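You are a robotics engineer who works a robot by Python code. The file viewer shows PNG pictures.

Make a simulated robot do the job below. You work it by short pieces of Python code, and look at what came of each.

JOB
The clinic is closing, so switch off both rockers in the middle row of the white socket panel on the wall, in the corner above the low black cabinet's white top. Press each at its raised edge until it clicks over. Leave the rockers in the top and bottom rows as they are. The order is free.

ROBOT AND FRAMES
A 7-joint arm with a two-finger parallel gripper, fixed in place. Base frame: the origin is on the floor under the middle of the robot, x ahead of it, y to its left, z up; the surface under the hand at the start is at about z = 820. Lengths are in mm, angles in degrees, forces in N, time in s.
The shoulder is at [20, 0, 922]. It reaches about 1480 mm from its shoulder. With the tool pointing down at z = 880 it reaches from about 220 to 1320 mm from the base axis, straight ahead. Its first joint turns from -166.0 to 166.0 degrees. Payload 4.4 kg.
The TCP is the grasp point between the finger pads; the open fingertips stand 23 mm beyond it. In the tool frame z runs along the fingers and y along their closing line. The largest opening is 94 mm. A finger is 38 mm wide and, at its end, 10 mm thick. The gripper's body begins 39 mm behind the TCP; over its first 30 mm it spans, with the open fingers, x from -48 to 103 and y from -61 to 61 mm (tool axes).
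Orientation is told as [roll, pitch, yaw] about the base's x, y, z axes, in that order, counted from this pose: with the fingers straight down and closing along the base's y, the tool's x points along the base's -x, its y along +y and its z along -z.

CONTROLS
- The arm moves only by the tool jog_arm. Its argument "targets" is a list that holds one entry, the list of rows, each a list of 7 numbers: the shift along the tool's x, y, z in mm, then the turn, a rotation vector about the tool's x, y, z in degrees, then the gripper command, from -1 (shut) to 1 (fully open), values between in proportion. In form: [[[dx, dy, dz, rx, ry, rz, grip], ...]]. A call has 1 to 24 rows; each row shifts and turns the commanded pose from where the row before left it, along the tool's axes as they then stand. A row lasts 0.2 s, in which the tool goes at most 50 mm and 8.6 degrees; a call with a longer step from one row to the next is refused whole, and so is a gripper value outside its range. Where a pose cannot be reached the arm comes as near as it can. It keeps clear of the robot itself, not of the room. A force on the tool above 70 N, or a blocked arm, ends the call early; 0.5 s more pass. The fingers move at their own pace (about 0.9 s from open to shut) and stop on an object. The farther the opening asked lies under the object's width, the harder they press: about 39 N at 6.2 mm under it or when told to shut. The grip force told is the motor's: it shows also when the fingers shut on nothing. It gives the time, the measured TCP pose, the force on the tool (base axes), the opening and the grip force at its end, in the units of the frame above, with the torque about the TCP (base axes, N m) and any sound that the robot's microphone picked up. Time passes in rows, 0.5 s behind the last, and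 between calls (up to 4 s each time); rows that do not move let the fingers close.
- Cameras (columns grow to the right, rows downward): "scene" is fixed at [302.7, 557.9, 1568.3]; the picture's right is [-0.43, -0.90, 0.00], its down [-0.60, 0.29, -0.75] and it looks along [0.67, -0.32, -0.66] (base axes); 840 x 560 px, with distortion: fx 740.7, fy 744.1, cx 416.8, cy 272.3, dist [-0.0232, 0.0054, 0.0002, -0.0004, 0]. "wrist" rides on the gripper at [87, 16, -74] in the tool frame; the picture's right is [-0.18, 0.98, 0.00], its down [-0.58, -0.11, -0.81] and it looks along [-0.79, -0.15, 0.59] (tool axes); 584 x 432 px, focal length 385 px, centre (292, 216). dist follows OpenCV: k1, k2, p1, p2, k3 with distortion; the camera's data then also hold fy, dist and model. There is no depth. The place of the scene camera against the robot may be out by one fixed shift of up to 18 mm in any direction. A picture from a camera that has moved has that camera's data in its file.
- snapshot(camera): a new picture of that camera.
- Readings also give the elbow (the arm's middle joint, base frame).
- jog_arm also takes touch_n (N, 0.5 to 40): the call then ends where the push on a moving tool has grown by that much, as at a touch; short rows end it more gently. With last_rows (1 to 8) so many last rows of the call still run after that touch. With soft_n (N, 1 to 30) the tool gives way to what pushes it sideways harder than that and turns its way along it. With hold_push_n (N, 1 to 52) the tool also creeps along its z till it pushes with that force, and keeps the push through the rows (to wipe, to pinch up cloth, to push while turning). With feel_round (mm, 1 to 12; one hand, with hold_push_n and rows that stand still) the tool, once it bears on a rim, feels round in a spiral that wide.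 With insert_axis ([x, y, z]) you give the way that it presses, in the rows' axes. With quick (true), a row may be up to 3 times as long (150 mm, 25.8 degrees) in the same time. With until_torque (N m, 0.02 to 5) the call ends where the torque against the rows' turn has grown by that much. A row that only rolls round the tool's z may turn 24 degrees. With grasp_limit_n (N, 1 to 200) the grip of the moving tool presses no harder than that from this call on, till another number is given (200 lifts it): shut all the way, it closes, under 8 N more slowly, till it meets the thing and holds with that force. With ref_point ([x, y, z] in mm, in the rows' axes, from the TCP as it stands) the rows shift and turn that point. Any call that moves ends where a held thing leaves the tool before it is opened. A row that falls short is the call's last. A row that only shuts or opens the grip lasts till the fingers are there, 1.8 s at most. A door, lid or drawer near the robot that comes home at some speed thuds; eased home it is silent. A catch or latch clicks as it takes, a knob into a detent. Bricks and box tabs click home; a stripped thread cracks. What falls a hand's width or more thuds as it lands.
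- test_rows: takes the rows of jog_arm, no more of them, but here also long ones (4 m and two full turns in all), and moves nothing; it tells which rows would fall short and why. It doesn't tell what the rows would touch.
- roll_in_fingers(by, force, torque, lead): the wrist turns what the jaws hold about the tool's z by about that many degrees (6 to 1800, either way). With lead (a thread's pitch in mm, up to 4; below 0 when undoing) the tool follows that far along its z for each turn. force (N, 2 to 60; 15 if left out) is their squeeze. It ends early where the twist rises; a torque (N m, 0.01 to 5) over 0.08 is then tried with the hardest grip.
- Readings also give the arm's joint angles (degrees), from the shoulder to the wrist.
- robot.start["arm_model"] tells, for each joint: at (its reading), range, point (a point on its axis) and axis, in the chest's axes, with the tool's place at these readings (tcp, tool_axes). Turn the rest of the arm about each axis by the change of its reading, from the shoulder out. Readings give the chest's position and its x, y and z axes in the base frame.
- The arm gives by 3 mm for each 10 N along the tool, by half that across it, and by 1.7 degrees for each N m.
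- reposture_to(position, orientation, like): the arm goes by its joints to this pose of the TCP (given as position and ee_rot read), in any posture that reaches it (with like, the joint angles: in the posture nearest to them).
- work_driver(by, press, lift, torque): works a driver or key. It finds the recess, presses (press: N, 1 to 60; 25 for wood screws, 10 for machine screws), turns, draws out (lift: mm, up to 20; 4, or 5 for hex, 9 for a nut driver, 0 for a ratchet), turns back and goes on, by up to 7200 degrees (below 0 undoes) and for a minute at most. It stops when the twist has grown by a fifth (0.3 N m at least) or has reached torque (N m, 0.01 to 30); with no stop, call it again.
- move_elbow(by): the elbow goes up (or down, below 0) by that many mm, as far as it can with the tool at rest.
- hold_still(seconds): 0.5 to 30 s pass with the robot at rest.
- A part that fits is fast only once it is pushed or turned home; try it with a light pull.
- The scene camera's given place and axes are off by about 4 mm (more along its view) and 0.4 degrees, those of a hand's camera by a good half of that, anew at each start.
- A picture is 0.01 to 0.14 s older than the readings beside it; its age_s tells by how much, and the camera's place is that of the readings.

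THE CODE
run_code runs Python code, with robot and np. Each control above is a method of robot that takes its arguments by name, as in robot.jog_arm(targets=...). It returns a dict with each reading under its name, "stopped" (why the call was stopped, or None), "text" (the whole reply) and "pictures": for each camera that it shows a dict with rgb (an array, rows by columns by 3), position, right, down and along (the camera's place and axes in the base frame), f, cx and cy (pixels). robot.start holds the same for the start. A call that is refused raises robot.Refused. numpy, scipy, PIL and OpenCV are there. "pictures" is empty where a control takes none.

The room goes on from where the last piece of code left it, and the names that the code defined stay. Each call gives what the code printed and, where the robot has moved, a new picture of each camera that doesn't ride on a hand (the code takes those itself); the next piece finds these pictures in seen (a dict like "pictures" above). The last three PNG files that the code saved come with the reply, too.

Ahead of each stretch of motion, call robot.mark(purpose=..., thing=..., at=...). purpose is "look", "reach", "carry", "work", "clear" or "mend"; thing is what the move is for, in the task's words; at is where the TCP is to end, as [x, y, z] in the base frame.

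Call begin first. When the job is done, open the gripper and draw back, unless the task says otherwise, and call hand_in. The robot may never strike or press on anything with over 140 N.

Request:
begin()

```text
The code runs in /workdir/runs/start0.
time_s: 0.0
position: [611.8, 387.5, 1098.3]
ee_rot: [0.1, -0.1, 0.1]
contact_force: [0.1, 0.1, 0.9]
moment: [0.03, 0.02, -0.05]
opening: 94.3
grasp_force: 0.1
joint angles: [-33.3, 1.1, 16.1, 105.3, 0.0, 57.5, 33.3]
elbow: [148.9, 84.0, 1568.8]
chest position: [0.7, 0.5, 922.8]
chest axes: [[1.0, 0.0, 0.0], [0.0, 1.0, 0.0], [0.0, 0.0, 1.0]]
at 0 s; pictures: scene
```

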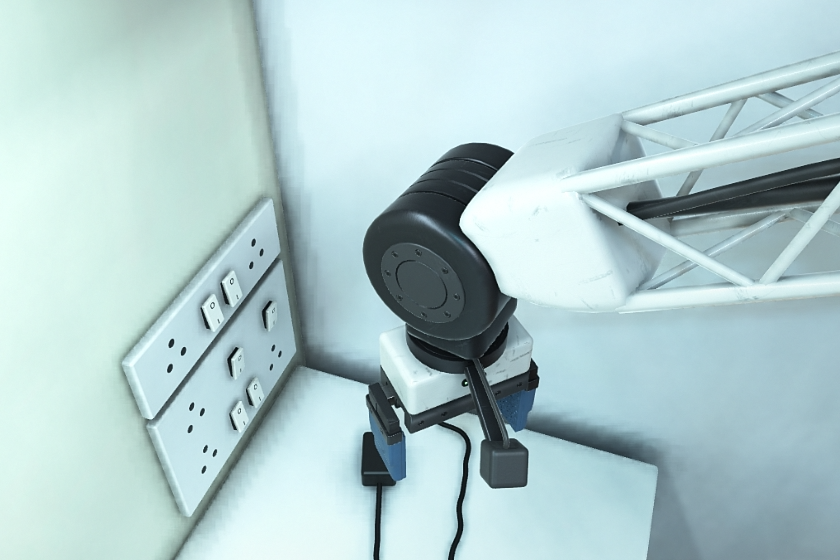

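```python
from PIL import Image
import json
print(robot.start.keys())
print(robot.start['arm_model'])
s=robot.snapshot(camera='scene'); w=robot.snapshot(camera='wrist')
S0=s['pictures']['scene']; W0=w['pictures']['wrist']
for p in (S0,W0): print({k:v for k,v in p.items() if k!='rgb'})
Image.fromarray(S0['rgb']).crop((100,180,340,530)).resize((960,1400),Image.BICUBIC).save('a.png')
Image.fromarray(W0['rgb']).resize((1168,864),Image.BICUBIC).save('b.png')
```

```text
dict_keys(['stopped', 'text', 'time_s', 'position', 'ee_rot', 'contact_force', 'moment', 'opening', 'grasp_force', 'joint angles', 'elbow', 'chest position', 'chest axes', 'pictures', 'arm_model'])
{'at': [-33.26, 1.14, 16.07, 105.28, -0.04, 57.46, 33.31], 'range': [[-164.0, 164.0], [-84.0, 118.0], [-26.0, 95.0], [2.0, 147.0], [-164.0, 164.0], [-115.0, 115.0], [-172.0, 172.0]], 'point': [[20.0, 0.0, -221.9], [20.0, 0.0, 0.0], [25.6, 3.7, 337.9], [148.4, 84.2, 646.3], [311.2, 191.0, 580.3], [610.4, 387.2, 352.3], [610.5, 387.2, 282.3]], 'axis': [[0.0, 0.0, -1.0], [-0.5484, 0.8362, 0.0], [-0.5484, 0.8362, 0.0], [-0.5484, 0.8362, 0.0], [0.7053, 0.4625, -0.5373], [-0.5487, 0.836, -0.0005], [0.001, 0.0, -1.0]], 'slides': [False, False, False, False, False, False, False], 'tcp': [610.6, 387.2, 175.3], 'tool_axes': [[-1.0, 0.0005, -0.001], [0.0005, 1.0, 0.0], [0.001, 0.0, -1.0]]}
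{'position': array([ 302.7,  557.9, 1568.3]), 'right': array([-0.4305, -0.9026,  0.    ]), 'down': array([-0.6   ,  0.2862, -0.747 ]), 'along': array([ 0.6742, -0.3216, -0.6648]), 'f': 740.7, 'cx': 416.8, 'cy': 272.3, 'fy': 744.1, 'dist': array([-0.0232,  0.0054,  0.0002, -0.0004,  0.    ]), 'model': 'radial', 'age_s': 0.094}
{'position': array([ 524.2,  402.5, 1171.7]), 'right': array([1.845e-01, 9.828e-01, 6.000e-04]), 'down': array([ 0.5801, -0.1094,  0.8072]), 'along': array([ 0.7934, -0.1486, -0.5903]), 'f': 385.0, 'cx': 292.0, 'cy': 216.0, 'age_s': 0.109}
at 0 s; pictures: a.png, b.png
```

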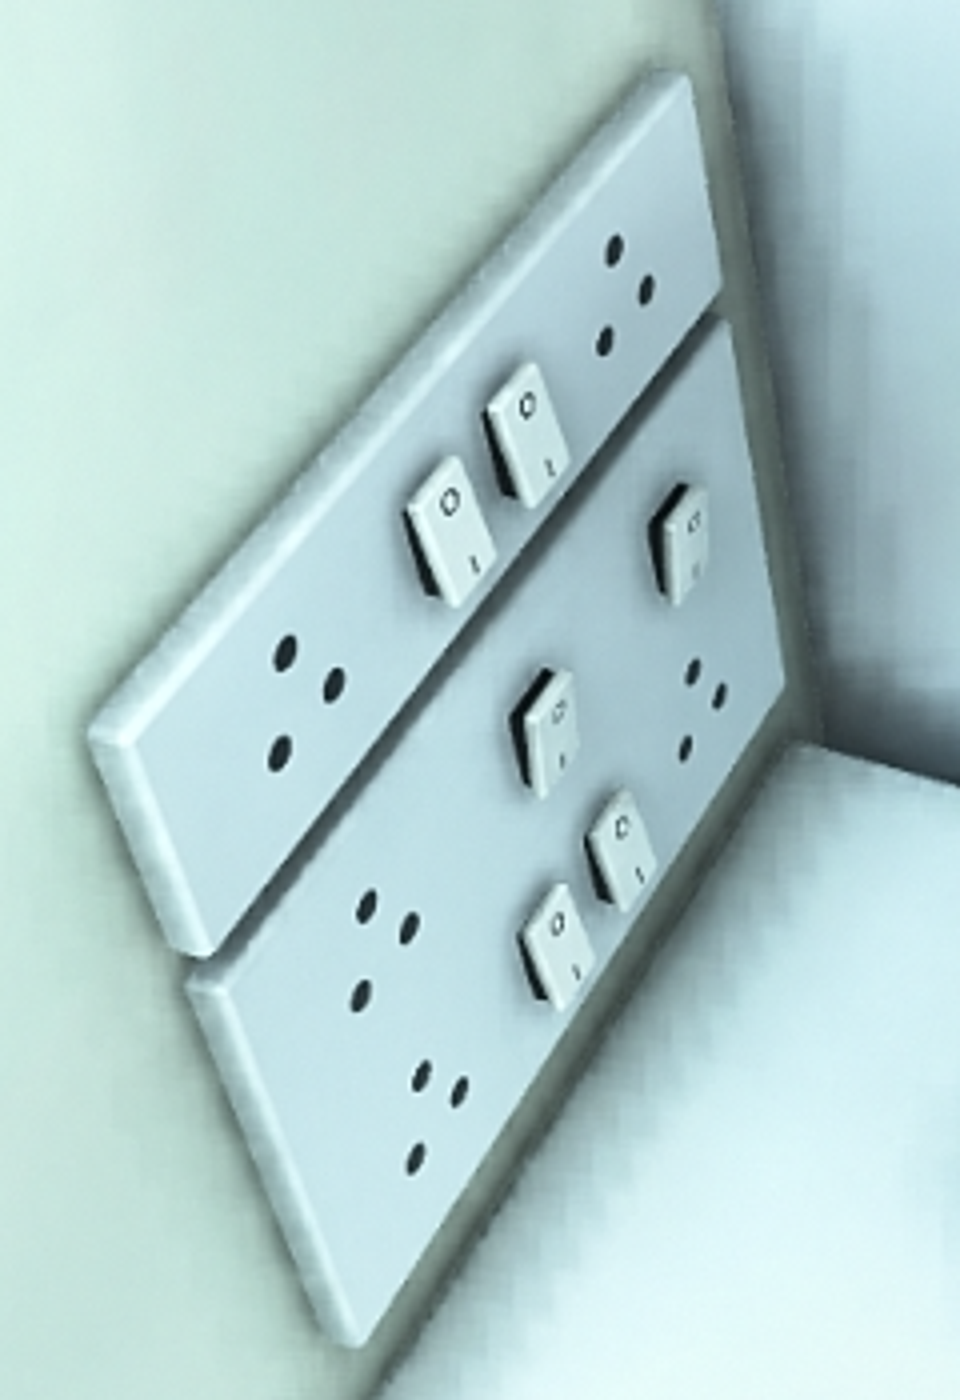

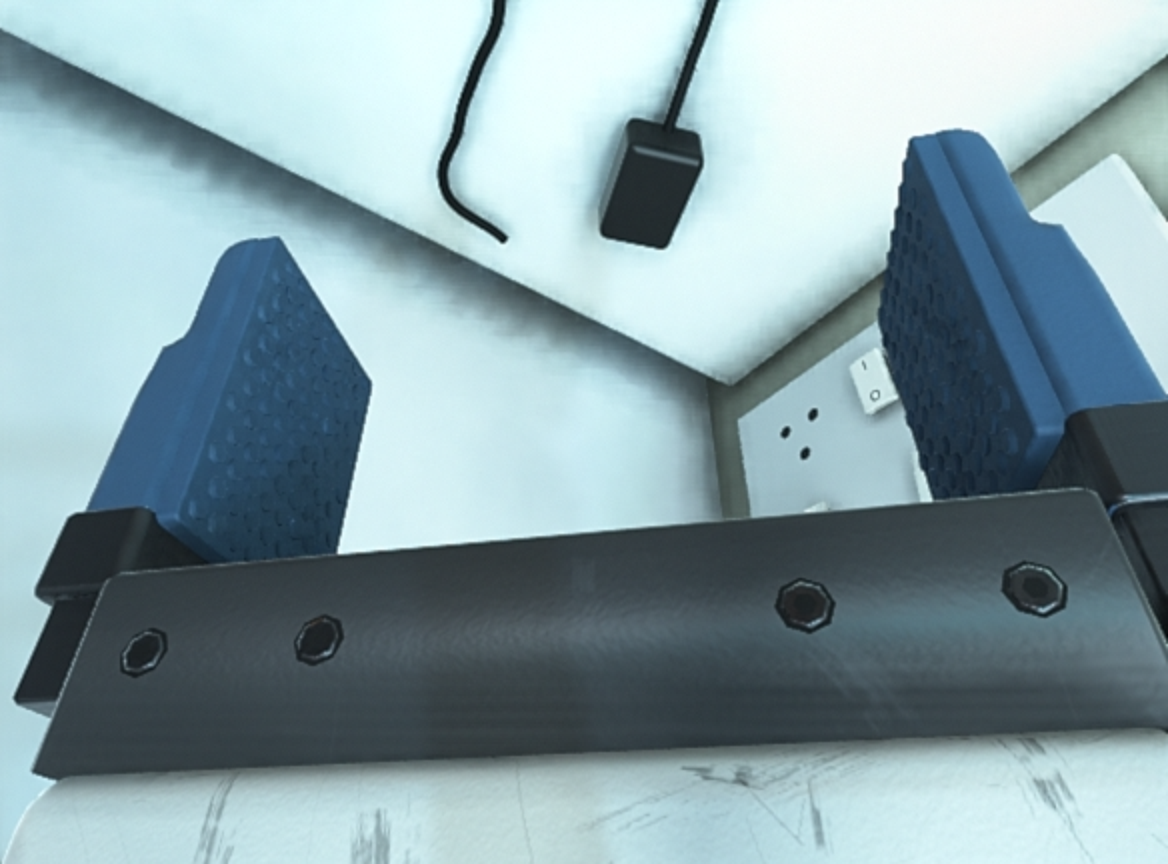

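```python
import cv2
from scipy.spatial.transform import Rotation as Rot
np.set_printoptions(precision=2,suppress=True)
def ray(P,u,v):
    K=np.array([[P['f'],0,P['cx']],[0,P.get('fy',P['f']),P['cy']],[0,0,1]])
    d=np.array(P.get('dist',np.zeros(5)),float)
    x,y=cv2.undistortPoints(np.array([[[u,v]]],float),K,d)[0,0]
    r=x*np.array(P['right'])+y*np.array(P['down'])+np.array(P['along'])
    return np.array(P['position'],float),r/np.linalg.norm(r)
def proj(P,X):
    X=np.atleast_2d(X)-P['position']
    c=np.stack([X@P['right'],X@P['down'],X@P['along']],1)
    K=np.array([[P['f'],0,P['cx']],[0,P.get('fy',P['f']),P['cy']],[0,0,1]])
    d=np.array(P.get('dist',np.zeros(5)),float)
    return cv2.projectPoints(c,np.zeros(3),np.zeros(3),K,d)[0][:,0]
def tri(*rs):
    A=np.zeros((3,3));b=np.zeros(3)
    for o,d in rs:
        M=np.eye(3)-np.outer(d,d);A+=M;b+=M@o
    X=np.linalg.solve(A,b)
    return X,[np.linalg.norm(np.cross(X-o,d)) for o,d in rs]
def sc(x,y): return ray(S0,100+(x+.5)/4-.5,180+(y+.5)/4-.5)
def wr(x,y): return ray(W0,(x+.5)/2-.5,(y+.5)/2-.5)
for n,a,b in [('h top',(693,672),(805,453)),('h r',(720,695),(786,432)),('h b',(685,748),(812,414)),('corner',(795,742),(731,384)),('O',(622,827),(875,395)),('I',(640,875),(864,365)),('panel br',(785,688),(738,421)),('panel bl',(362,1345),(1116,154))]:
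    print(n,*tri(sc(*a),wr(*b)))
def onz(r,z): o,d=r; return o+d*(z-o[2])/d[2]
for p in [(299,365),(176,558),(657,466),(647,558)]: print(p,onz(ray(S0,*p),820))
for p in [(731,384),(0,30),(1167,57),(1010,172)]: print(p,onz(wr(*p),820))
```

```text
h top [909.47 458.05 920.31] [np.float64(3.3351513567970152), np.float64(3.3351513567968807)]
h r [915.93 450.42 899.86] [np.float64(3.5904262297822185), np.float64(3.590426229782125)]
h b [901.47 465.56 898.86] [np.float64(3.07329594860888), np.float64(3.073295948608688)]
corner [946.26 423.88 833.82] [np.float64(3.9265192327489857), np.float64(3.926519232749265)]
O [862.75 492.72 919.25] [np.float64(2.78012305742837), np.float64(2.780123057428523)]
I [859.99 490.93 900.41] [np.float64(2.6413770568429524), np.float64(2.641377056842666)]
panel br [938.49 425.3  870.17] [np.float64(2.5315255288545697), np.float64(2.5315255288547944)]
panel bl [767.26 596.14 872.08] [np.float64(1.201376705139764), np.float64(1.201376705139843)]
(299, 365) [962.13 417.43 820.  ]
(176, 558) [760.68 623.62 820.  ]
(657, 466) [630.9   87.39 820.  ]
(647, 558) [544.51 170.64 820.  ]
(731, 384) [958.71 427.34 820.  ]
(0, 30) [645.79 111.66 820.  ]
(1167, 57) [756.67 634.31 820.  ]
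(1010, 172) [809.09 578.34 820.  ]
at 0 s; pictures: none, as the robot has not moved
```

```python
a=np.radians(44.6); n=np.array([np.cos(a),np.sin(a),0]); L=np.array([-np.sin(a),np.cos(a),0]); U=np.array([0,0,1.])
B=np.stack([n,L,U])  # wall frame: depth, left, up
def onpl(r,dep): o,d=r; return o+d*(dep-o@n)/(d@n)
d0=np.array([909.47,458.05,920])@n; print(d0)
for nm,p,off in [('midL O',(560,712),-11),('midL I',(562,761),-7),('midR O',(694,521),-11),('midR I',(694,570),-7),('topL O',(450,501),-7),('topL I',(475,564),-11),('topR O',(527,405),-7),('botL O',(558,924),-7),('botR O',(622,827),-7),('pan tl',(130,745),0),('pan tr',(688,78),0),('pan bl',(362,1345),0),('pan br',(785,688),0),('wallcorner',(722,10),12),('wallcorner',(826,745),12)]:
    X=onpl(sc(*p),d0+off); print(nm,X,B@X)
print('wr corner',B@onpl(wr(709,380),d0+12),B@onpl(wr(722,515),d0+12))
print('tcp',B@robot.start['position'])
im=Image.fromarray(S0['rgb']).crop((340,300,570,510)).resize((1150,1050),Image.BICUBIC)
from PIL import ImageDraw
dr=ImageDraw.Draw(im)
R0=np.diag([-1.,1,-1]); p0=np.array(robot.start['position'])
for q in [(19,47,23),(-19,47,23),(19,-47,23),(-19,-47,23),(19,57,23),(87,16,-74)]:
    u,v=proj(S0,p0+R0@np.array(q))[0]; x=(u+.5-340)*5;y=(v+.5-300)*5; dr.ellipse((x-4,y-4,x+4,y+4),fill='red')
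im.save('a.png')
im=Image.fromarray(W0['rgb']).resize((1168,864),Image.BICUBIC);dr=ImageDraw.Draw(im)
for q in [(19,47,23),(-19,47,23),(19,-47,23),(-19,-47,23),(19,57,23),(19,-57,23)]:
    u,v=proj(W0,p0+R0@np.array(q))[0]; x=(u+.5)*2;y=(v+.5)*2; dr.ellipse((x-4,y-4,x+4,y+4),fill='red')
im.save('b.png')
Image.fromarray(S0['rgb']).crop((190,260,300,440)).resize((880,1440),Image.LANCZOS).save('c.png')
```

```text
969.1875339718657
midL O [850.94 501.74 987.45] [ 958.19 -240.24  987.45]
midL I [854.51 503.81 965.39] [ 962.19 -241.27  965.39]
midR O [902.91 449.03 988.63] [ 958.19 -314.26  988.63]
midR I [906.79 450.8  966.49] [ 962.19 -315.73  966.49]
topL O [ 842.3   516.19 1077.58] [ 962.19 -223.88 1077.58]
topL I [ 838.38  514.47 1059.23] [ 958.19 -222.36 1059.23]
topR O [ 867.32  490.82 1077.81] [ 962.19 -259.51 1077.81]
botL O [842.27 516.23 916.92] [ 962.19 -223.83  916.92]
botR O [867.39 490.75 917.35] [ 962.19 -259.61  917.35]
pan tl [ 773.09  596.35 1101.28] [ 969.19 -118.21 1101.28]
pan tr [ 944.73  422.3  1104.08] [ 969.19 -362.66 1104.08]
pan bl [773.13 596.31 865.43] [ 969.19 -118.27  865.43]
pan br [944.6  422.43 866.07] [ 969.19 -362.47  866.07]
wallcorner [ 981.41  402.19 1096.8 ] [ 981.19 -402.73 1096.8 ]
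wallcorner [979.48 404.15 793.8 ] [ 981.19 -399.98  793.8 ]
wr corner [ 981.19 -388.06  803.74] [ 981.19 -391.51  916.96]
tcp [ 707.7  -153.67 1098.3 ]
at 0 s; pictures: a.png, b.png, c.png
```

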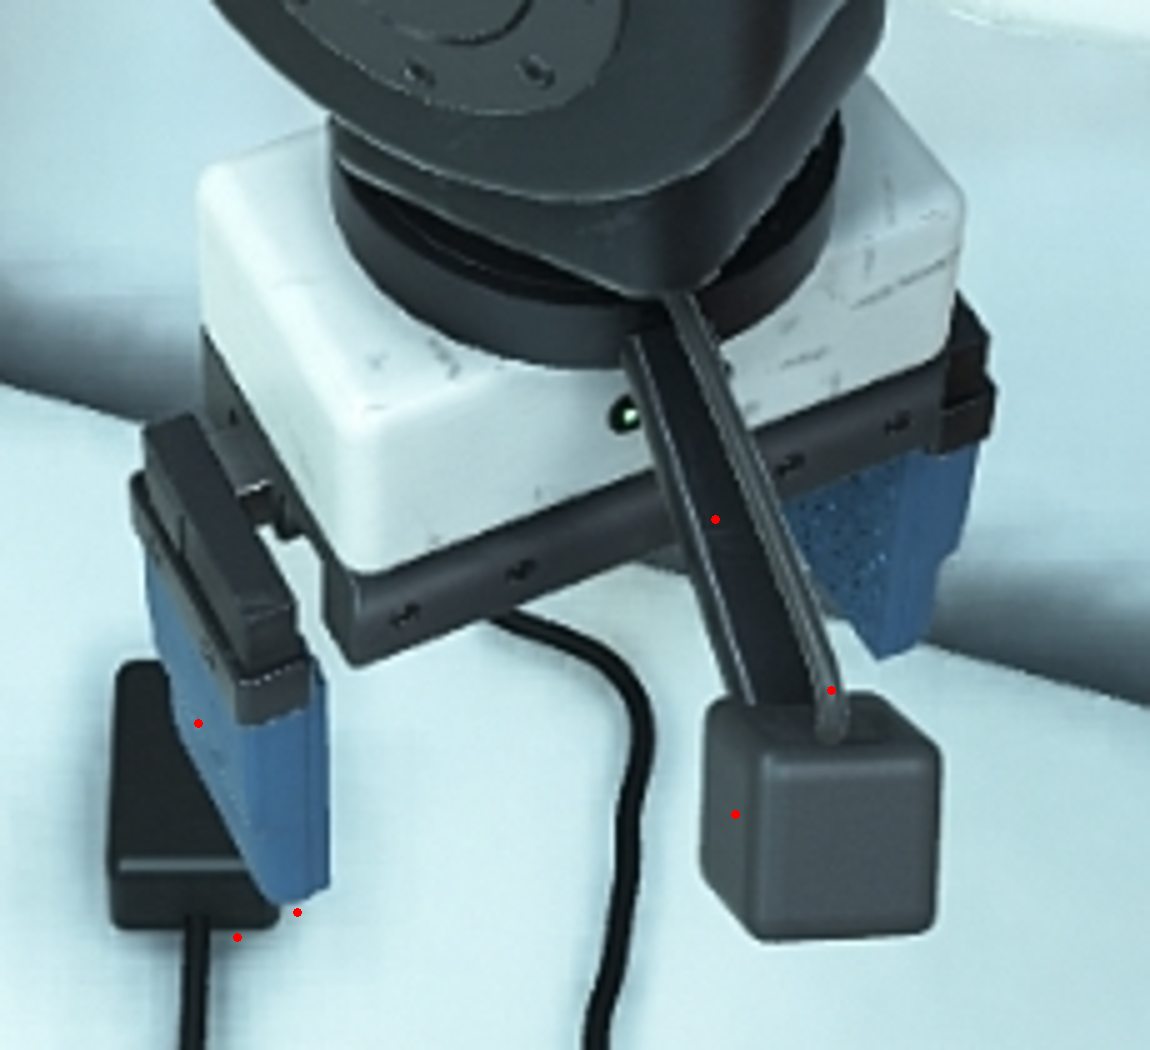

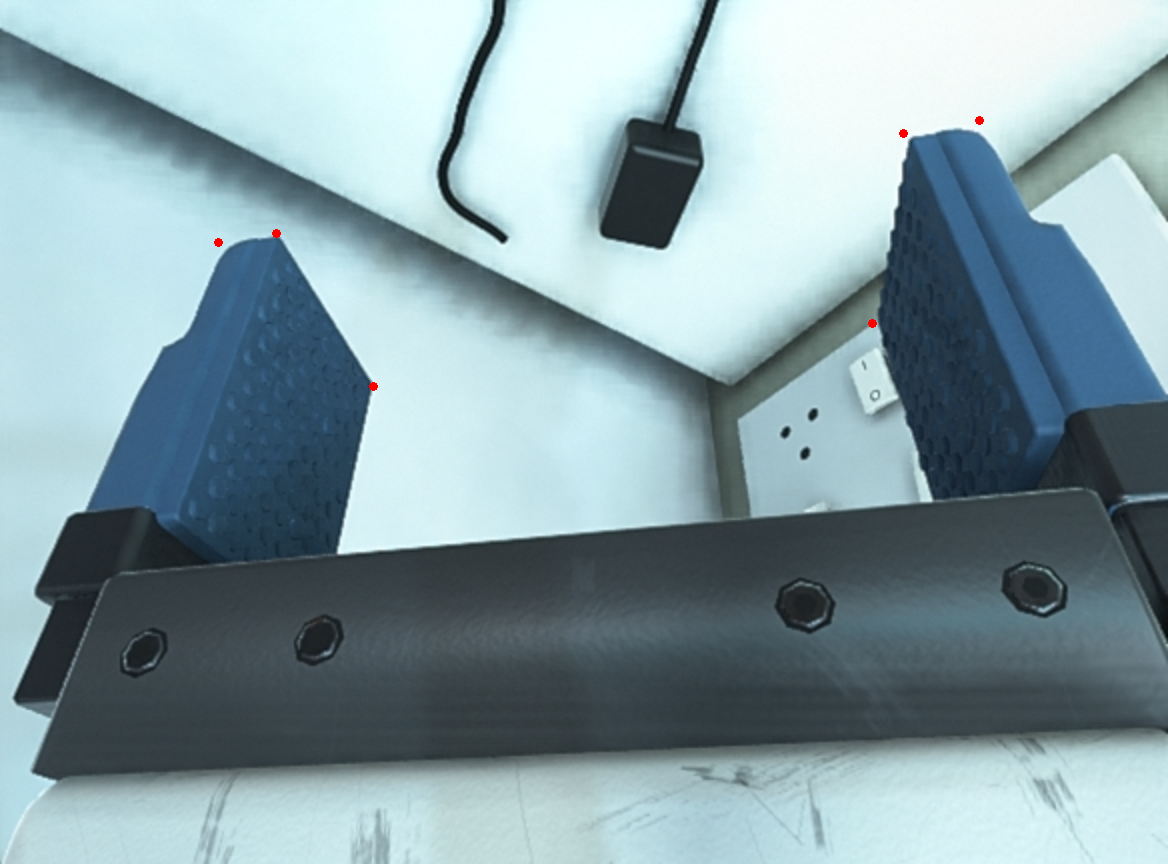

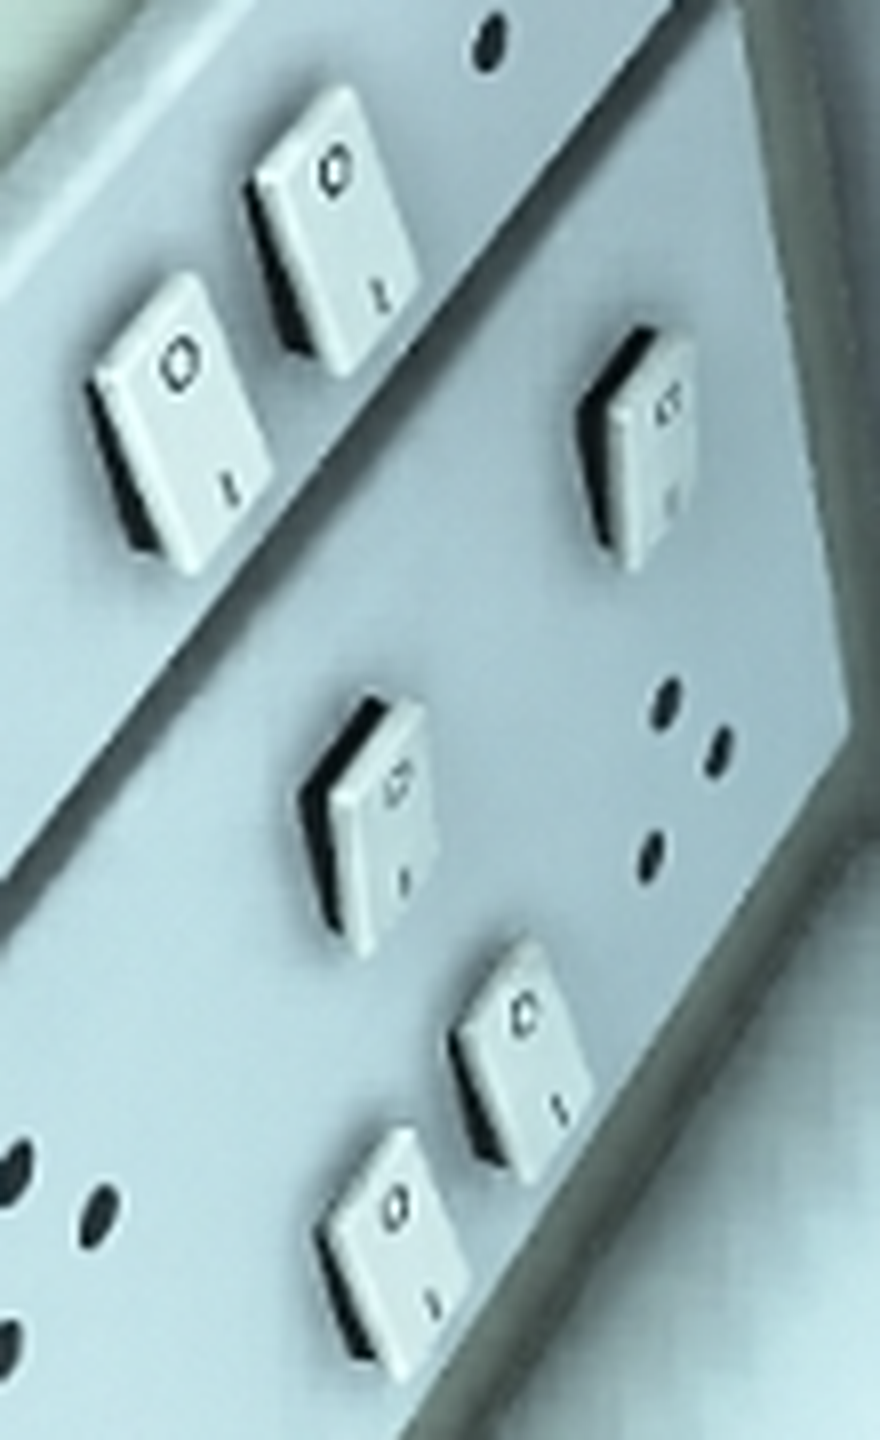

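```python
from scipy.optimize import least_squares
pairs=[((693,672),(805,453)),((720,695),(786,432)),((685,748),(812,414)),((795,742),(731,384)),((622,827),(875,395)),((640,875),(864,365)),((785,688),(738,421)),((362,1345),(1116,154))]
tips=[((18.5,47.3,22.5),(329,888)),((18.5,-47.3,22.5),(880,660))]
def res(t):
    r=[]
    for a_,b_ in pairs:
        o,d=sc(*a_);o2,d2=wr(*b_);c=np.cross(d,d2);r.append((o+t-o2)@c/np.linalg.norm(c)/2)
    for q,(x,y) in tips:
        o,d=ray(S0,340+x/5-.5,300+y/5-.5); r+=list(np.cross(p0+R0@np.array(q)-o-t,d))
    return np.r_[r,t/10]
t=least_squares(res,np.zeros(3)).x; print(t,res(t))
S0c=dict(S0);S0c['position']=S0['position']+t
def scc(x,y): return ray(S0c,100+(x+.5)/4-.5,180+(y+.5)/4-.5)
for a_,b_ in pairs: print(B@tri(scc(*a_),wr(*b_))[0])
d0=np.mean([n@tri(scc(*a_),wr(*b_))[0] for a_,b_ in pairs[:3]])
OL=onpl(scc(560,712),d0-11);OR=onpl(scc(694,521),d0-11);print(d0,B@OL,B@OR,B@onpl(scc(826,745),d0+12))
def Rof(e): return Rot.from_euler('xyz',e,degrees=True).as_matrix()@R0
def rows_from(poses,grips,p,R):
    rows=[]
    for (q,Q),g in zip(poses,grips):
        rows.append([*map(float,R.T@(q-p)),*map(float,Rot.from_matrix(R.T@Q).as_rotvec(degrees=True)),float(g)]);p,R=q,Q
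    return rows
def az(p): return np.degrees(np.arctan2(p[1],p[0]-20))
def Rplane(p,pitch,roll): return Rof([0,pitch,az(p)])@Rot.from_euler('z',roll,degrees=True).as_matrix()
C=np.array([-18.5,8,22.5])  # pressing corner of the shut fingertips
def tcp_for(X,pitch=-64):
    p=X.copy()
    for i in range(5): R=Rplane(p,pitch,0); p=X-R@C
    return p,R
p1,R1=tcp_for(OL-60*n+12*U+8*L); print(p1,az(p1))
Rs=Rof(robot.start['ee_rot'])
print(Rplane(p0,0,az(p0)))
N=16; ss=[(1-np.cos(np.pi*(i+1)/N))/2 for i in range(N)]
poses=[(p0+s_*(p1-p0),Rplane(p0+s_*(p1-p0),-64*s_,az(p0)*(1-s_))) for s_ in ss]
rows=rows_from(poses,[max(-1,1-2*(i+1)/10) for i in range(N)],p0,Rs)
print(np.array(rows))
print(robot.test_rows(targets=[rows])['text'])
```

```text
[  5.28   4.16 -10.82] [ 0.16  0.44  0.08  0.81  0.05  0.04 -0.72  0.06  0.62  0.13  0.34 -0.39
  0.19 -0.32  0.53  0.42 -1.08]
[ 972.59 -311.96  916.21]
[ 972.32 -322.44  895.1 ]
[ 973.08 -301.83  893.61]
[ 976.61 -364.3   826.88]
[ 964.87 -255.32  913.83]
[ 962.3  -255.2   894.04]
[ 970.81 -356.38  865.18]
[ 969.93 -114.03  866.05]
972.6656795850112 [ 961.67 -237.11  981.92] [ 961.67 -310.45  983.1 ] [ 984.67 -395.72  789.61]
[782.52 448.71 987.16] 30.47529809975546
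[[-1.  0.  0.]
 [-0.  1.  0.]
 [ 0.  0. -1.]]
[[ -1.64   0.58   1.07  -0.23  -0.42  -0.19   0.8 ]
 [ -4.84   1.7    3.22  -0.97  -1.54  -0.85   0.6 ]
 [ -7.75   2.55   5.48  -1.52  -2.54  -1.38   0.4 ]
 [-10.17   2.98   7.91  -1.93  -3.48  -1.86   0.2 ]
 [-11.89   2.9   10.49  -2.17  -4.34  -2.28   0.  ]
 [-12.73   2.31  13.07  -2.22  -5.07  -2.62  -0.2 ]
 [-12.58   1.33  15.42  -2.09  -5.63  -2.86  -0.4 ]
 [-11.49   0.16  17.28  -1.83  -5.97  -3.    -0.6 ]
 [ -9.61  -0.96  18.36  -1.47  -6.07  -3.03  -0.8 ]
 [ -7.25  -1.83  18.5   -1.07  -5.91  -2.93  -1.  ]
 [ -4.79  -2.3   17.6   -0.7   -5.49  -2.72  -1.  ]
 [ -2.6   -2.37  15.73  -0.38  -4.84  -2.41  -1.  ]
 [ -0.95  -2.09  13.02  -0.15  -3.98  -1.99  -1.  ]
 [  0.02  -1.59   9.7   -0.01  -2.96  -1.48  -1.  ]
 [  0.35  -0.98   5.96   0.03  -1.82  -0.92  -1.  ]
 [  0.19  -0.33   2.01   0.02  -0.61  -0.31  -1.  ]]
every row is in reach
at 0 s; pictures: scene
```

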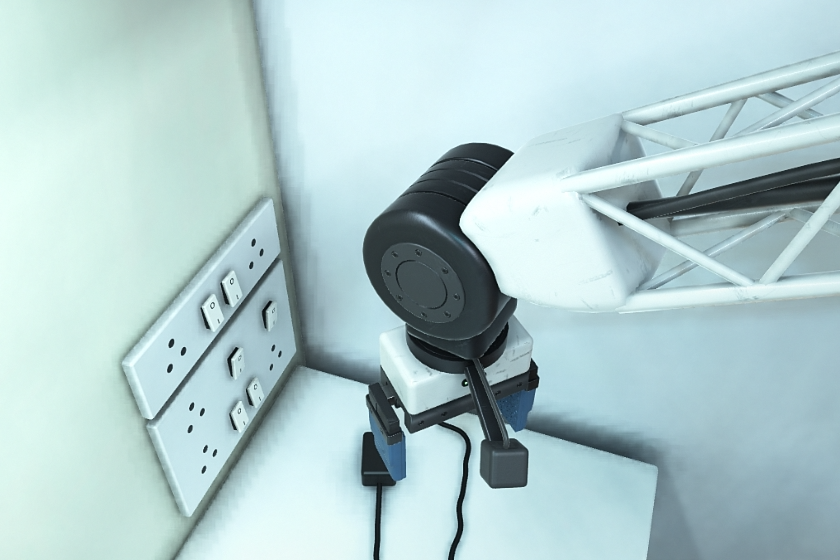

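```python
p1,R1=tcp_for(OL-60*n+6*U)
poses=[(p0+s_*(p1-p0),Rplane(p0+s_*(p1-p0),-64*s_,az(p0)*(1-s_))) for s_ in ss]
rows=rows_from(poses,[max(-1,1-2*(i+1)/10) for i in range(N)],p0,Rs)
robot.mark(purpose='reach',thing='left rocker in the middle row',at=[float(v) for v in p1])
r=robot.jog_arm(targets=[rows]); print(r['text'],p1)
W1=robot.snapshot(camera='wrist')['pictures']['wrist']
Image.fromarray(W1['rgb']).resize((1752,1296),Image.BICUBIC).save('a.png')
print((proj(W1,np.array([OL,OR]))+.5)*3)
```

```text
time_s: 3.6
position: [786.2, 440.7, 978.9]
ee_rot: [-0.4, -63.8, 30.2]
contact_force: [-0.8, -0.3, 1.1]
moment: [-0.02, 0.01, -0.02]
opening: 0.2
grasp_force: 30.3
joint angles: [-30.0, 5.2, 33.0, 100.6, 0.7, -22.6, -0.7]
elbow: [259.8, 139.1, 1495.6]
joints allow a turn about the tool's z of: [170.0, -170.0]
chest position: [0.7, 0.5, 922.8]
chest axes: [[1.0, 0.0, 0.0], [0.0, 1.0, 0.0], [0.0, 0.0, 1.0]] [787.95 443.19 981.16]
[[1070.45  355.89]
 [ 686.95  391.85]]
at 4 s; pictures: scene, a.png
```

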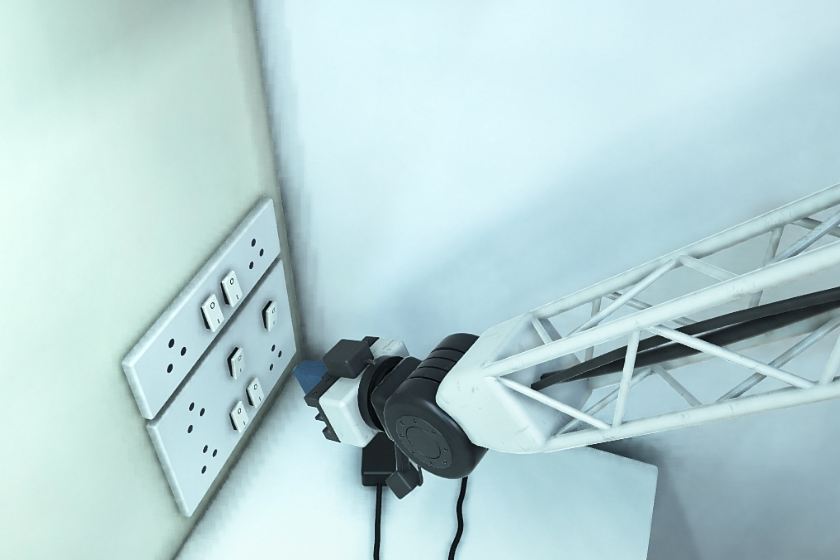

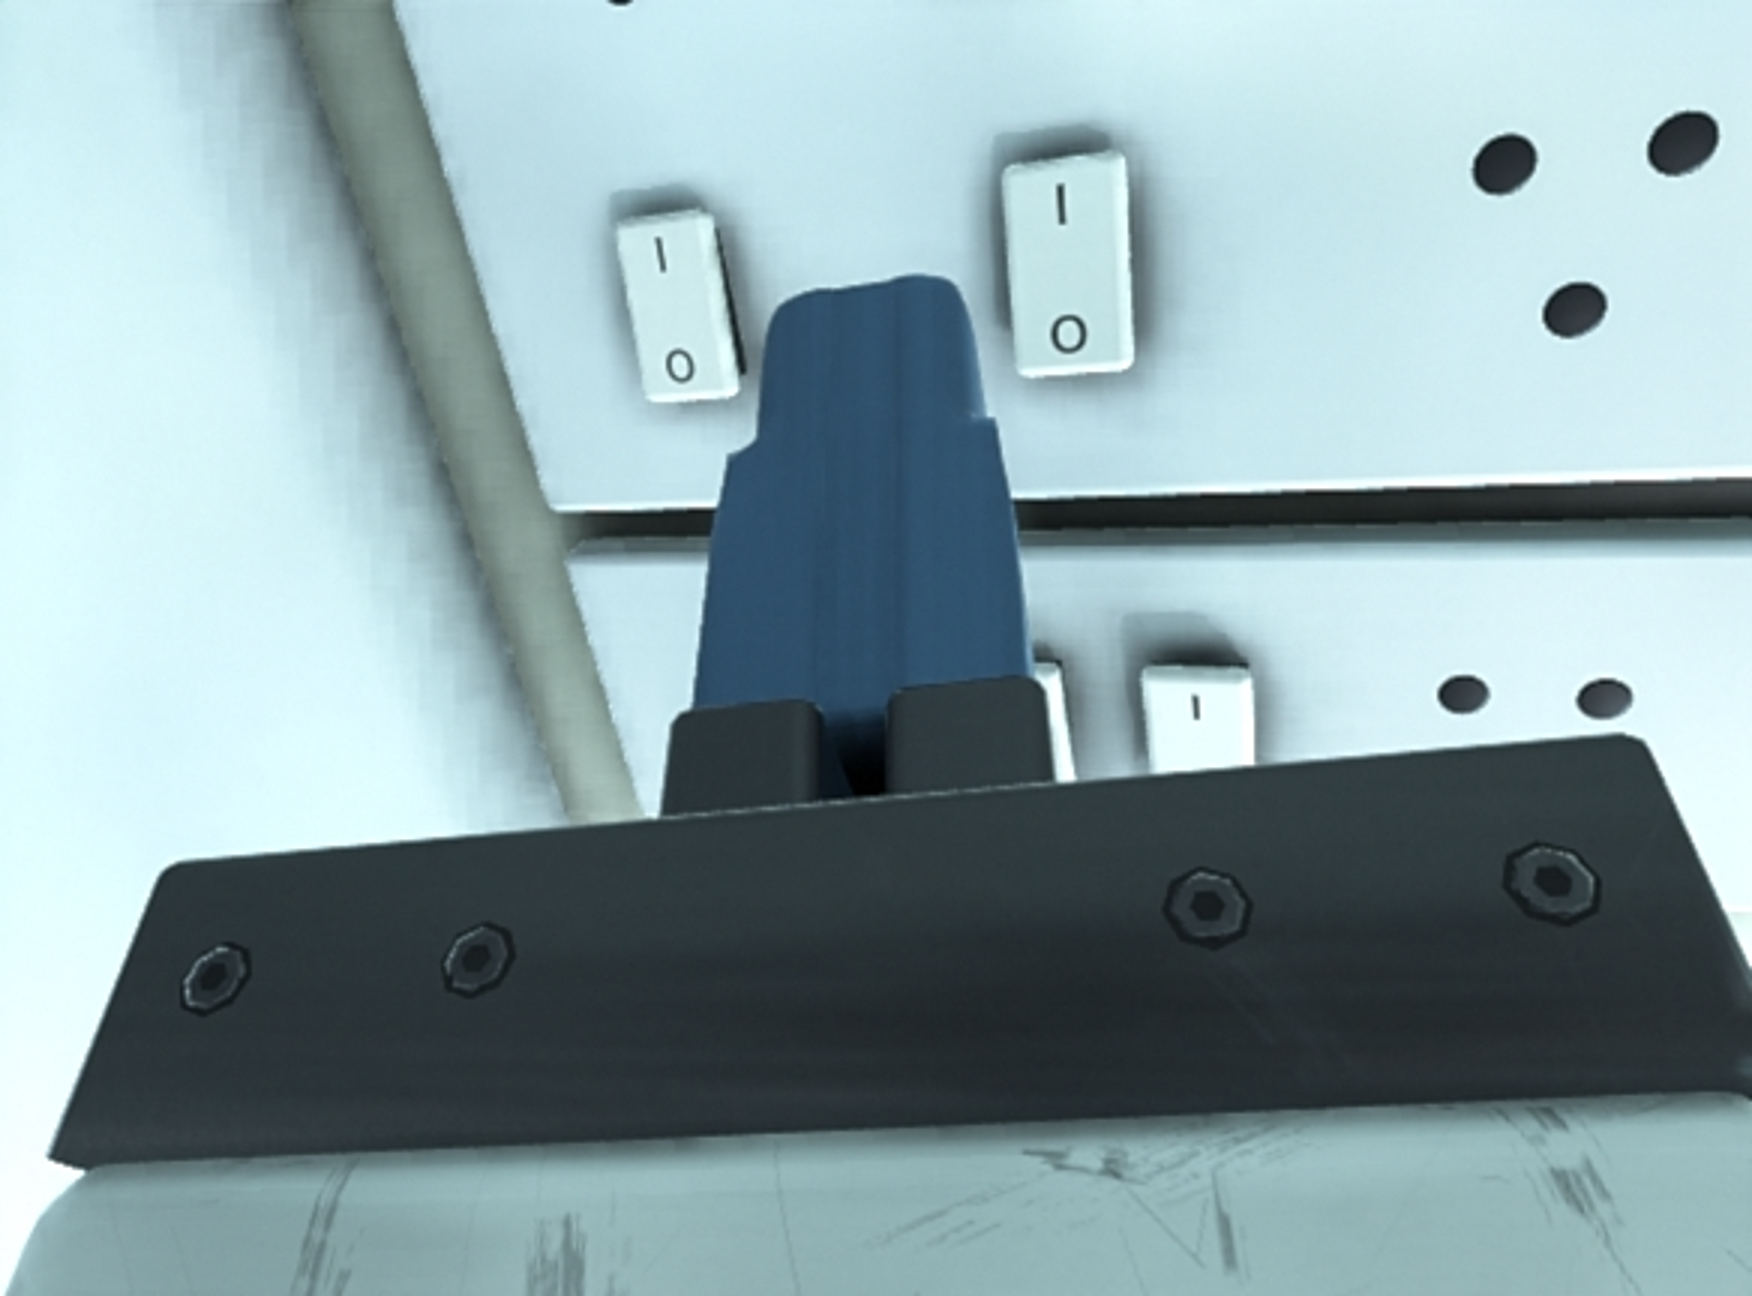

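```python
def w1(x,y): return ray(W1,(x+.5)/3-.5,(y+.5)/3-.5)
def sc8(x,y): return ray(S0c,190+(x+.5)/8-.5,260+(y+.5)/8-.5)
pp=[('L O',scc(560,712),(1068,334)),('L I',scc(562,761),(1061,204)),('R O',scc(694,521),(680,366)),('R I',scc(695,570),(660,255)),('hole t',scc(366,907),(1575,309)),('hole r',scc(409,928),(1504,164)),('hole l',scc(360,996),(1683,143)),('top I',scc(475,564),(1195,707)),('th r',scc(333,685),(1463,694)),('th l',scc(280,753),(1604,698)),
('L tl',sc8(352,803),(1133,367)),('L tr',sc8(428,706),(1020,375)),('L bl',sc8(368,955),(1124,152)),('L br',sc8(440,858),(1004,171)),('R tl',sc8(630,420),(738,396)),('R tr',sc8(695,338),(648,401))]
for nm,a_,b_ in pp:
    X,e=tri(a_,w1(*b_)); print(nm,B@X,round(e[0],1),B@onpl(w1(*b_),X@n))
print('corner',B@onpl(w1(570,820),985),B@onpl(w1(295,20),985))
print(W1['position'], np.array(r['position'])+Rof(r['ee_rot'])@[87,16,-74])
p=np.array(r['position']);R=Rof(r['ee_rot'])
print((proj(W1,[p+R@q for q in [(19,0,23),(19,10,23),(19,-10,23)]])+.5)*3)
print('C',B@(p+R@C))
S1=seen['scene']
im=Image.fromarray(S1['rgb']).crop((260,310,440,470)).resize((1080,960),Image.BICUBIC);dr=ImageDraw.Draw(im)
for q in [(-19,10,23),(-19,-10,23),(19,10,23),(-48,0,-39),(-48,61,-39),(-48,-61,-39)]:
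    u,v=proj(S0c,p+R@np.array(q))[0]; x=(u+.5-260)*6;y=(v+.5-310)*6; dr.ellipse((x-4,y-4,x+4,y+4),fill='red')
im.save('a.png')
```

```text
L O [ 963.33 -238.19  979.2 ] 0.8 [ 963.33 -237.48  978.79]
L I [ 966.18 -238.01  959.11] 0.7 [ 966.18 -237.39  958.77]
R O [ 964.28 -312.96  979.23] 0.8 [ 964.28 -312.1   978.87]
R I [ 966.74 -312.9   959.18] 0.7 [ 966.74 -312.15  958.89]
hole t [ 972.62 -163.4   984.04] 0.7 [ 972.62 -162.81  983.68]
hole r [ 972.48 -174.55  962.22] 0.8 [ 972.48 -173.87  961.81]
hole l [ 972.49 -152.58  962.3 ] 0.7 [ 972.49 -151.95  961.92]
top I [ 963.28 -220.37 1050.79] 0.7 [ 963.28 -219.74 1050.33]
th r [ 972.66 -174.46 1051.85] 0.7 [ 972.66 -173.87 1051.43]
th l [ 972.38 -152.71 1051.75] 0.8 [ 972.38 -152.03 1051.29]
L tl [ 963.62 -228.2   985.72] 1.0 [ 963.62 -227.27  985.17]
L tr [ 963.16 -246.93  985.38] 0.7 [ 963.16 -246.27  985.01]
L bl [ 967.69 -228.53  953.28] 1.5 [ 967.69 -227.23  952.55]
L br [ 967.32 -247.23  953.29] 0.9 [ 967.32 -246.36  952.83]
R tl [ 963.72 -302.12  985.8 ] 1.1 [ 963.72 -300.95  985.27]
R tr [ 963.24 -320.88  985.06] 0.5 [ 963.24 -320.36  984.85]
corner [ 985.   -394.66 1107.91] [ 985.   -393.58  907.69]
[687.4 402.9 933. ] [687.4  402.31 933.46]
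[[841.06 278.28]
 [941.82 262.1 ]
 [742.91 294.04]]
C [ 898.7  -237.71  985.54]
at 4 s; pictures: a.png
```

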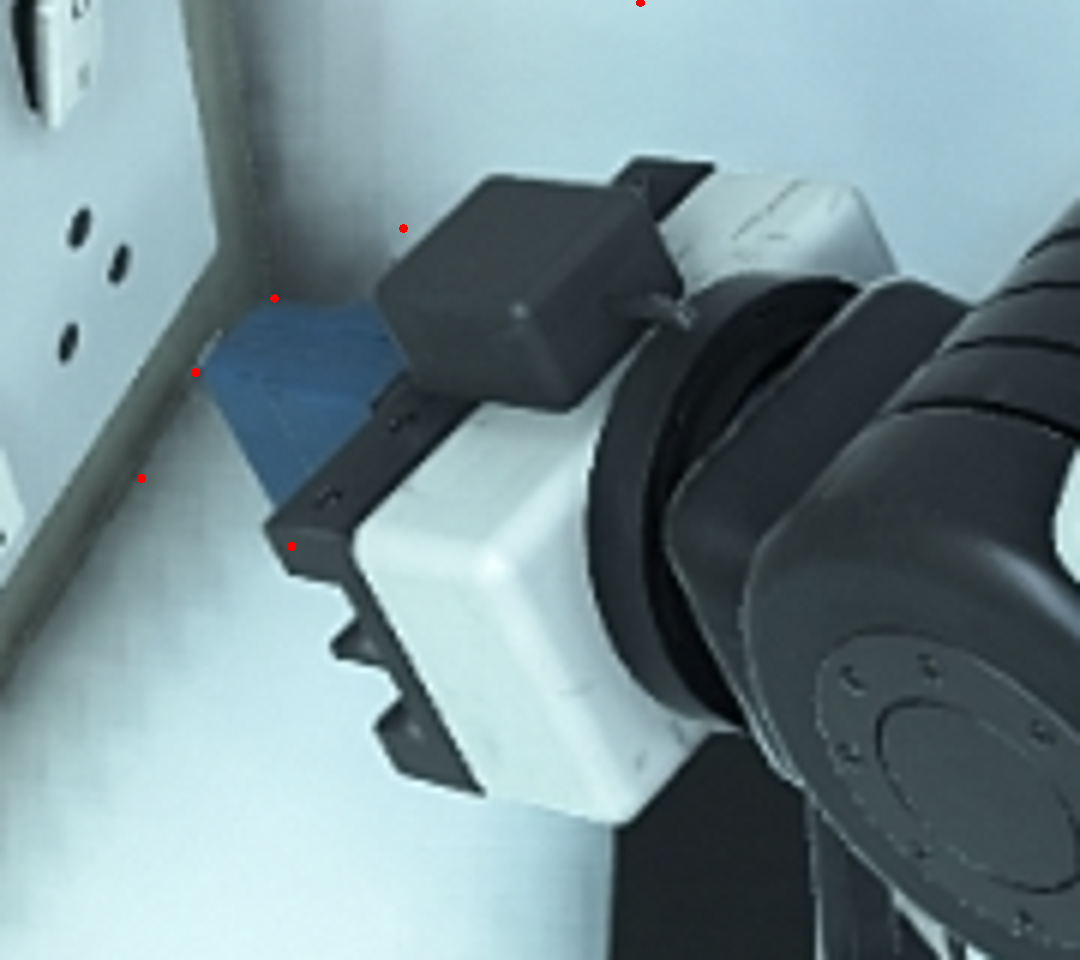

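```python
def state(r): return np.array(r['position']),Rof(r['ee_rot'])
def tip(r): p,R=state(r); return B@(p+R@C)
def line(r,dw,N,g=-1,ease=True):
    p,R=state(r); d=B.T@np.array(dw,float)
    s=[(1-np.cos(np.pi*(i+1)/N))/2 if ease else (i+1)/N for i in range(N)]
    return rows_from([(p+k*d,R) for k in s],[g]*N,p,R),[float(v) for v in p+d]
TL=np.array([963.3,-236.5,979.5]);TR=np.array([963.8,-311.0,979.5])
rows,at=line(r,TL-[10,0,0]-tip(r),6)
robot.mark(purpose='reach',thing='left rocker in the middle row',at=at)
r=robot.jog_arm(targets=[rows]); print(r['text'],at,tip(r))
W2=robot.snapshot(camera='wrist')['pictures']['wrist']
Image.fromarray(W2['rgb']).resize((1168,864),Image.BICUBIC).save('a.png')
def crop(name='b.png'):
    S=robot.snapshot(camera='scene')['pictures']['scene']
    Image.fromarray(S['rgb']).crop((190,260,330,440)).resize((980,1260),Image.LANCZOS).save(name)
crop()
```

```text
time_s: 5.1
position: [825.1, 482.6, 973.9]
ee_rot: [-0.3, -63.9, 30.1]
contact_force: [0.6, 0.0, 0.3]
moment: [-0.03, 0.01, 0.01]
opening: 0.2
grasp_force: 30.0
joint angles: [-31.1, 9.7, 31.9, 95.4, 3.4, -20.9, -2.8]
elbow: [292.5, 164.8, 1475.5]
joints allow a turn about the tool's z of: [170.0, -170.0]
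chest position: [0.7, 0.5, 922.8]
chest axes: [[1.0, 0.0, 0.0], [0.0, 1.0, 0.0], [0.0, 0.0, 1.0]] [824.2282647507864, 479.90139472640175, 972.8590179054011] [ 955.8 -235.2  980.6]
at 5 s; pictures: scene, a.png, b.png
```

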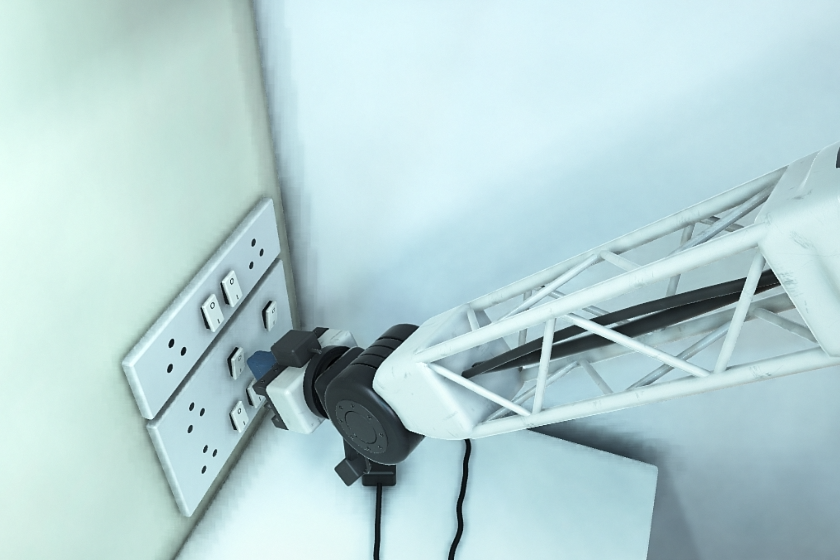

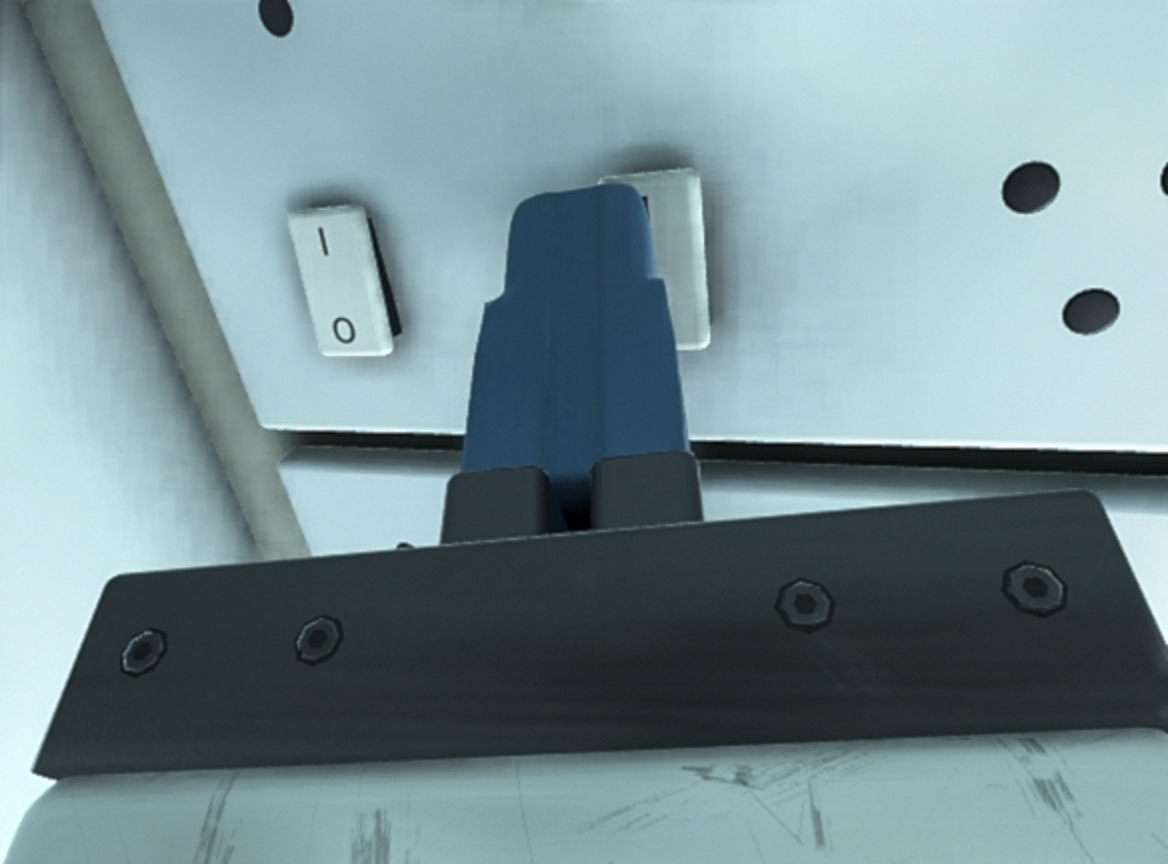

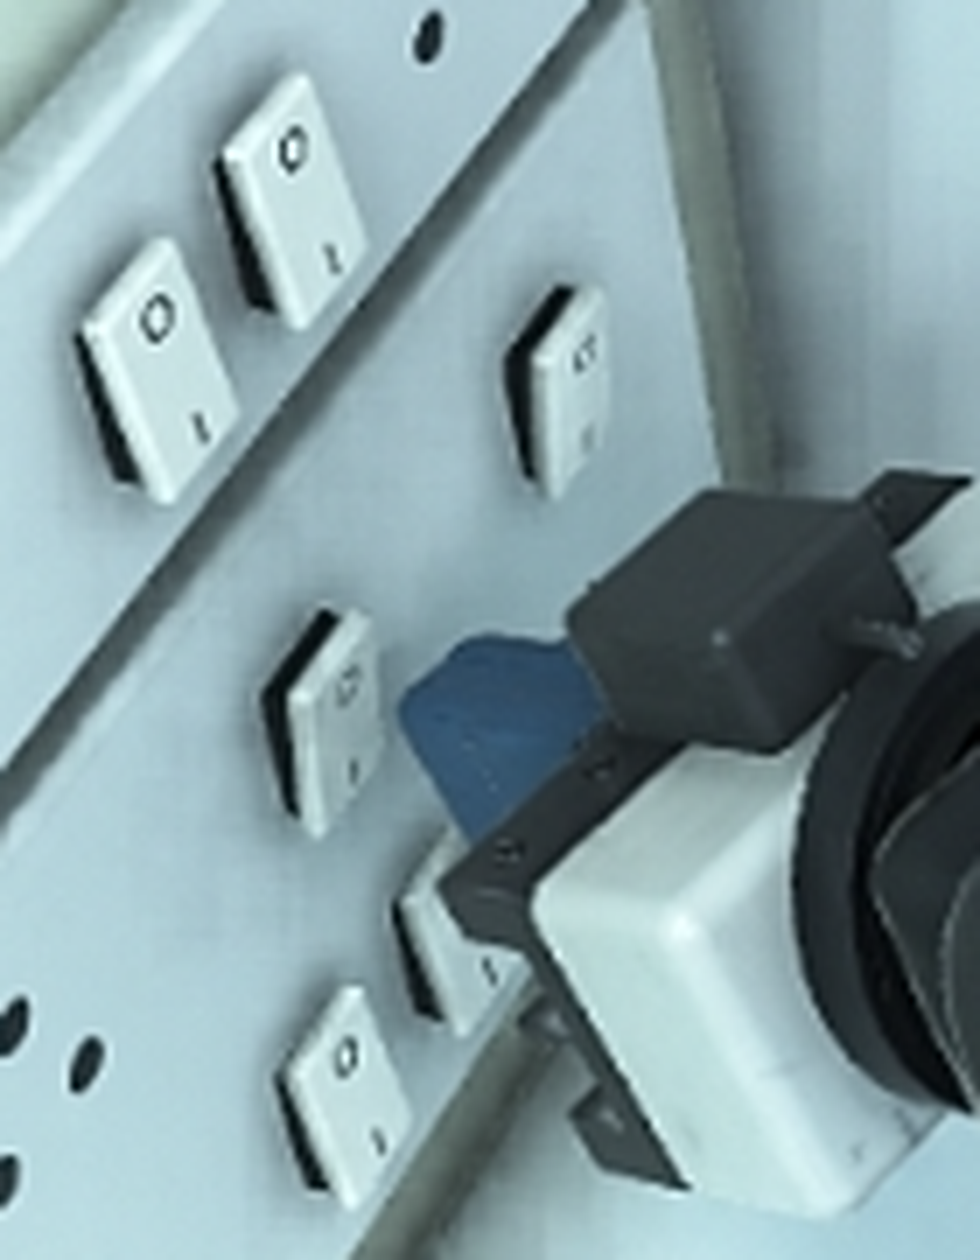

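```python
rows,at=line(r,[15,-0.5,-0.5],10,ease=False)
robot.mark(purpose='work',thing='left rocker in the middle row',at=at)
r=robot.jog_arm(targets=[rows],touch_n=10); print(r['stopped'],r['text'],tip(r))
W3=robot.snapshot(camera='wrist')['pictures']['wrist']
Image.fromarray(W3['rgb']).resize((1168,864),Image.BICUBIC).save('a.png')
crop()
```

```text
None time_s: 7.5
position: [834.9, 489.9, 974.8]
ee_rot: [-0.3, -63.9, 30.1]
contact_force: [-5.1, -4.7, -0.6]
moment: [0.04, -0.03, 0.01]
opening: 0.2
grasp_force: 29.3
joint angles: [-31.3, 10.7, 31.6, 94.2, 3.9, -20.5, -3.1]
elbow: [300.3, 170.3, 1470.9]
joints allow a turn about the tool's z of: [170.0, -170.0]
chest position: [0.7, 0.5, 922.8]
chest axes: [[1.0, 0.0, 0.0], [0.0, 1.0, 0.0], [0.0, 0.0, 1.0]]
heard: click [ 967.91 -236.88  981.5 ]
at 7 s; pictures: scene, a.png, b.png
```

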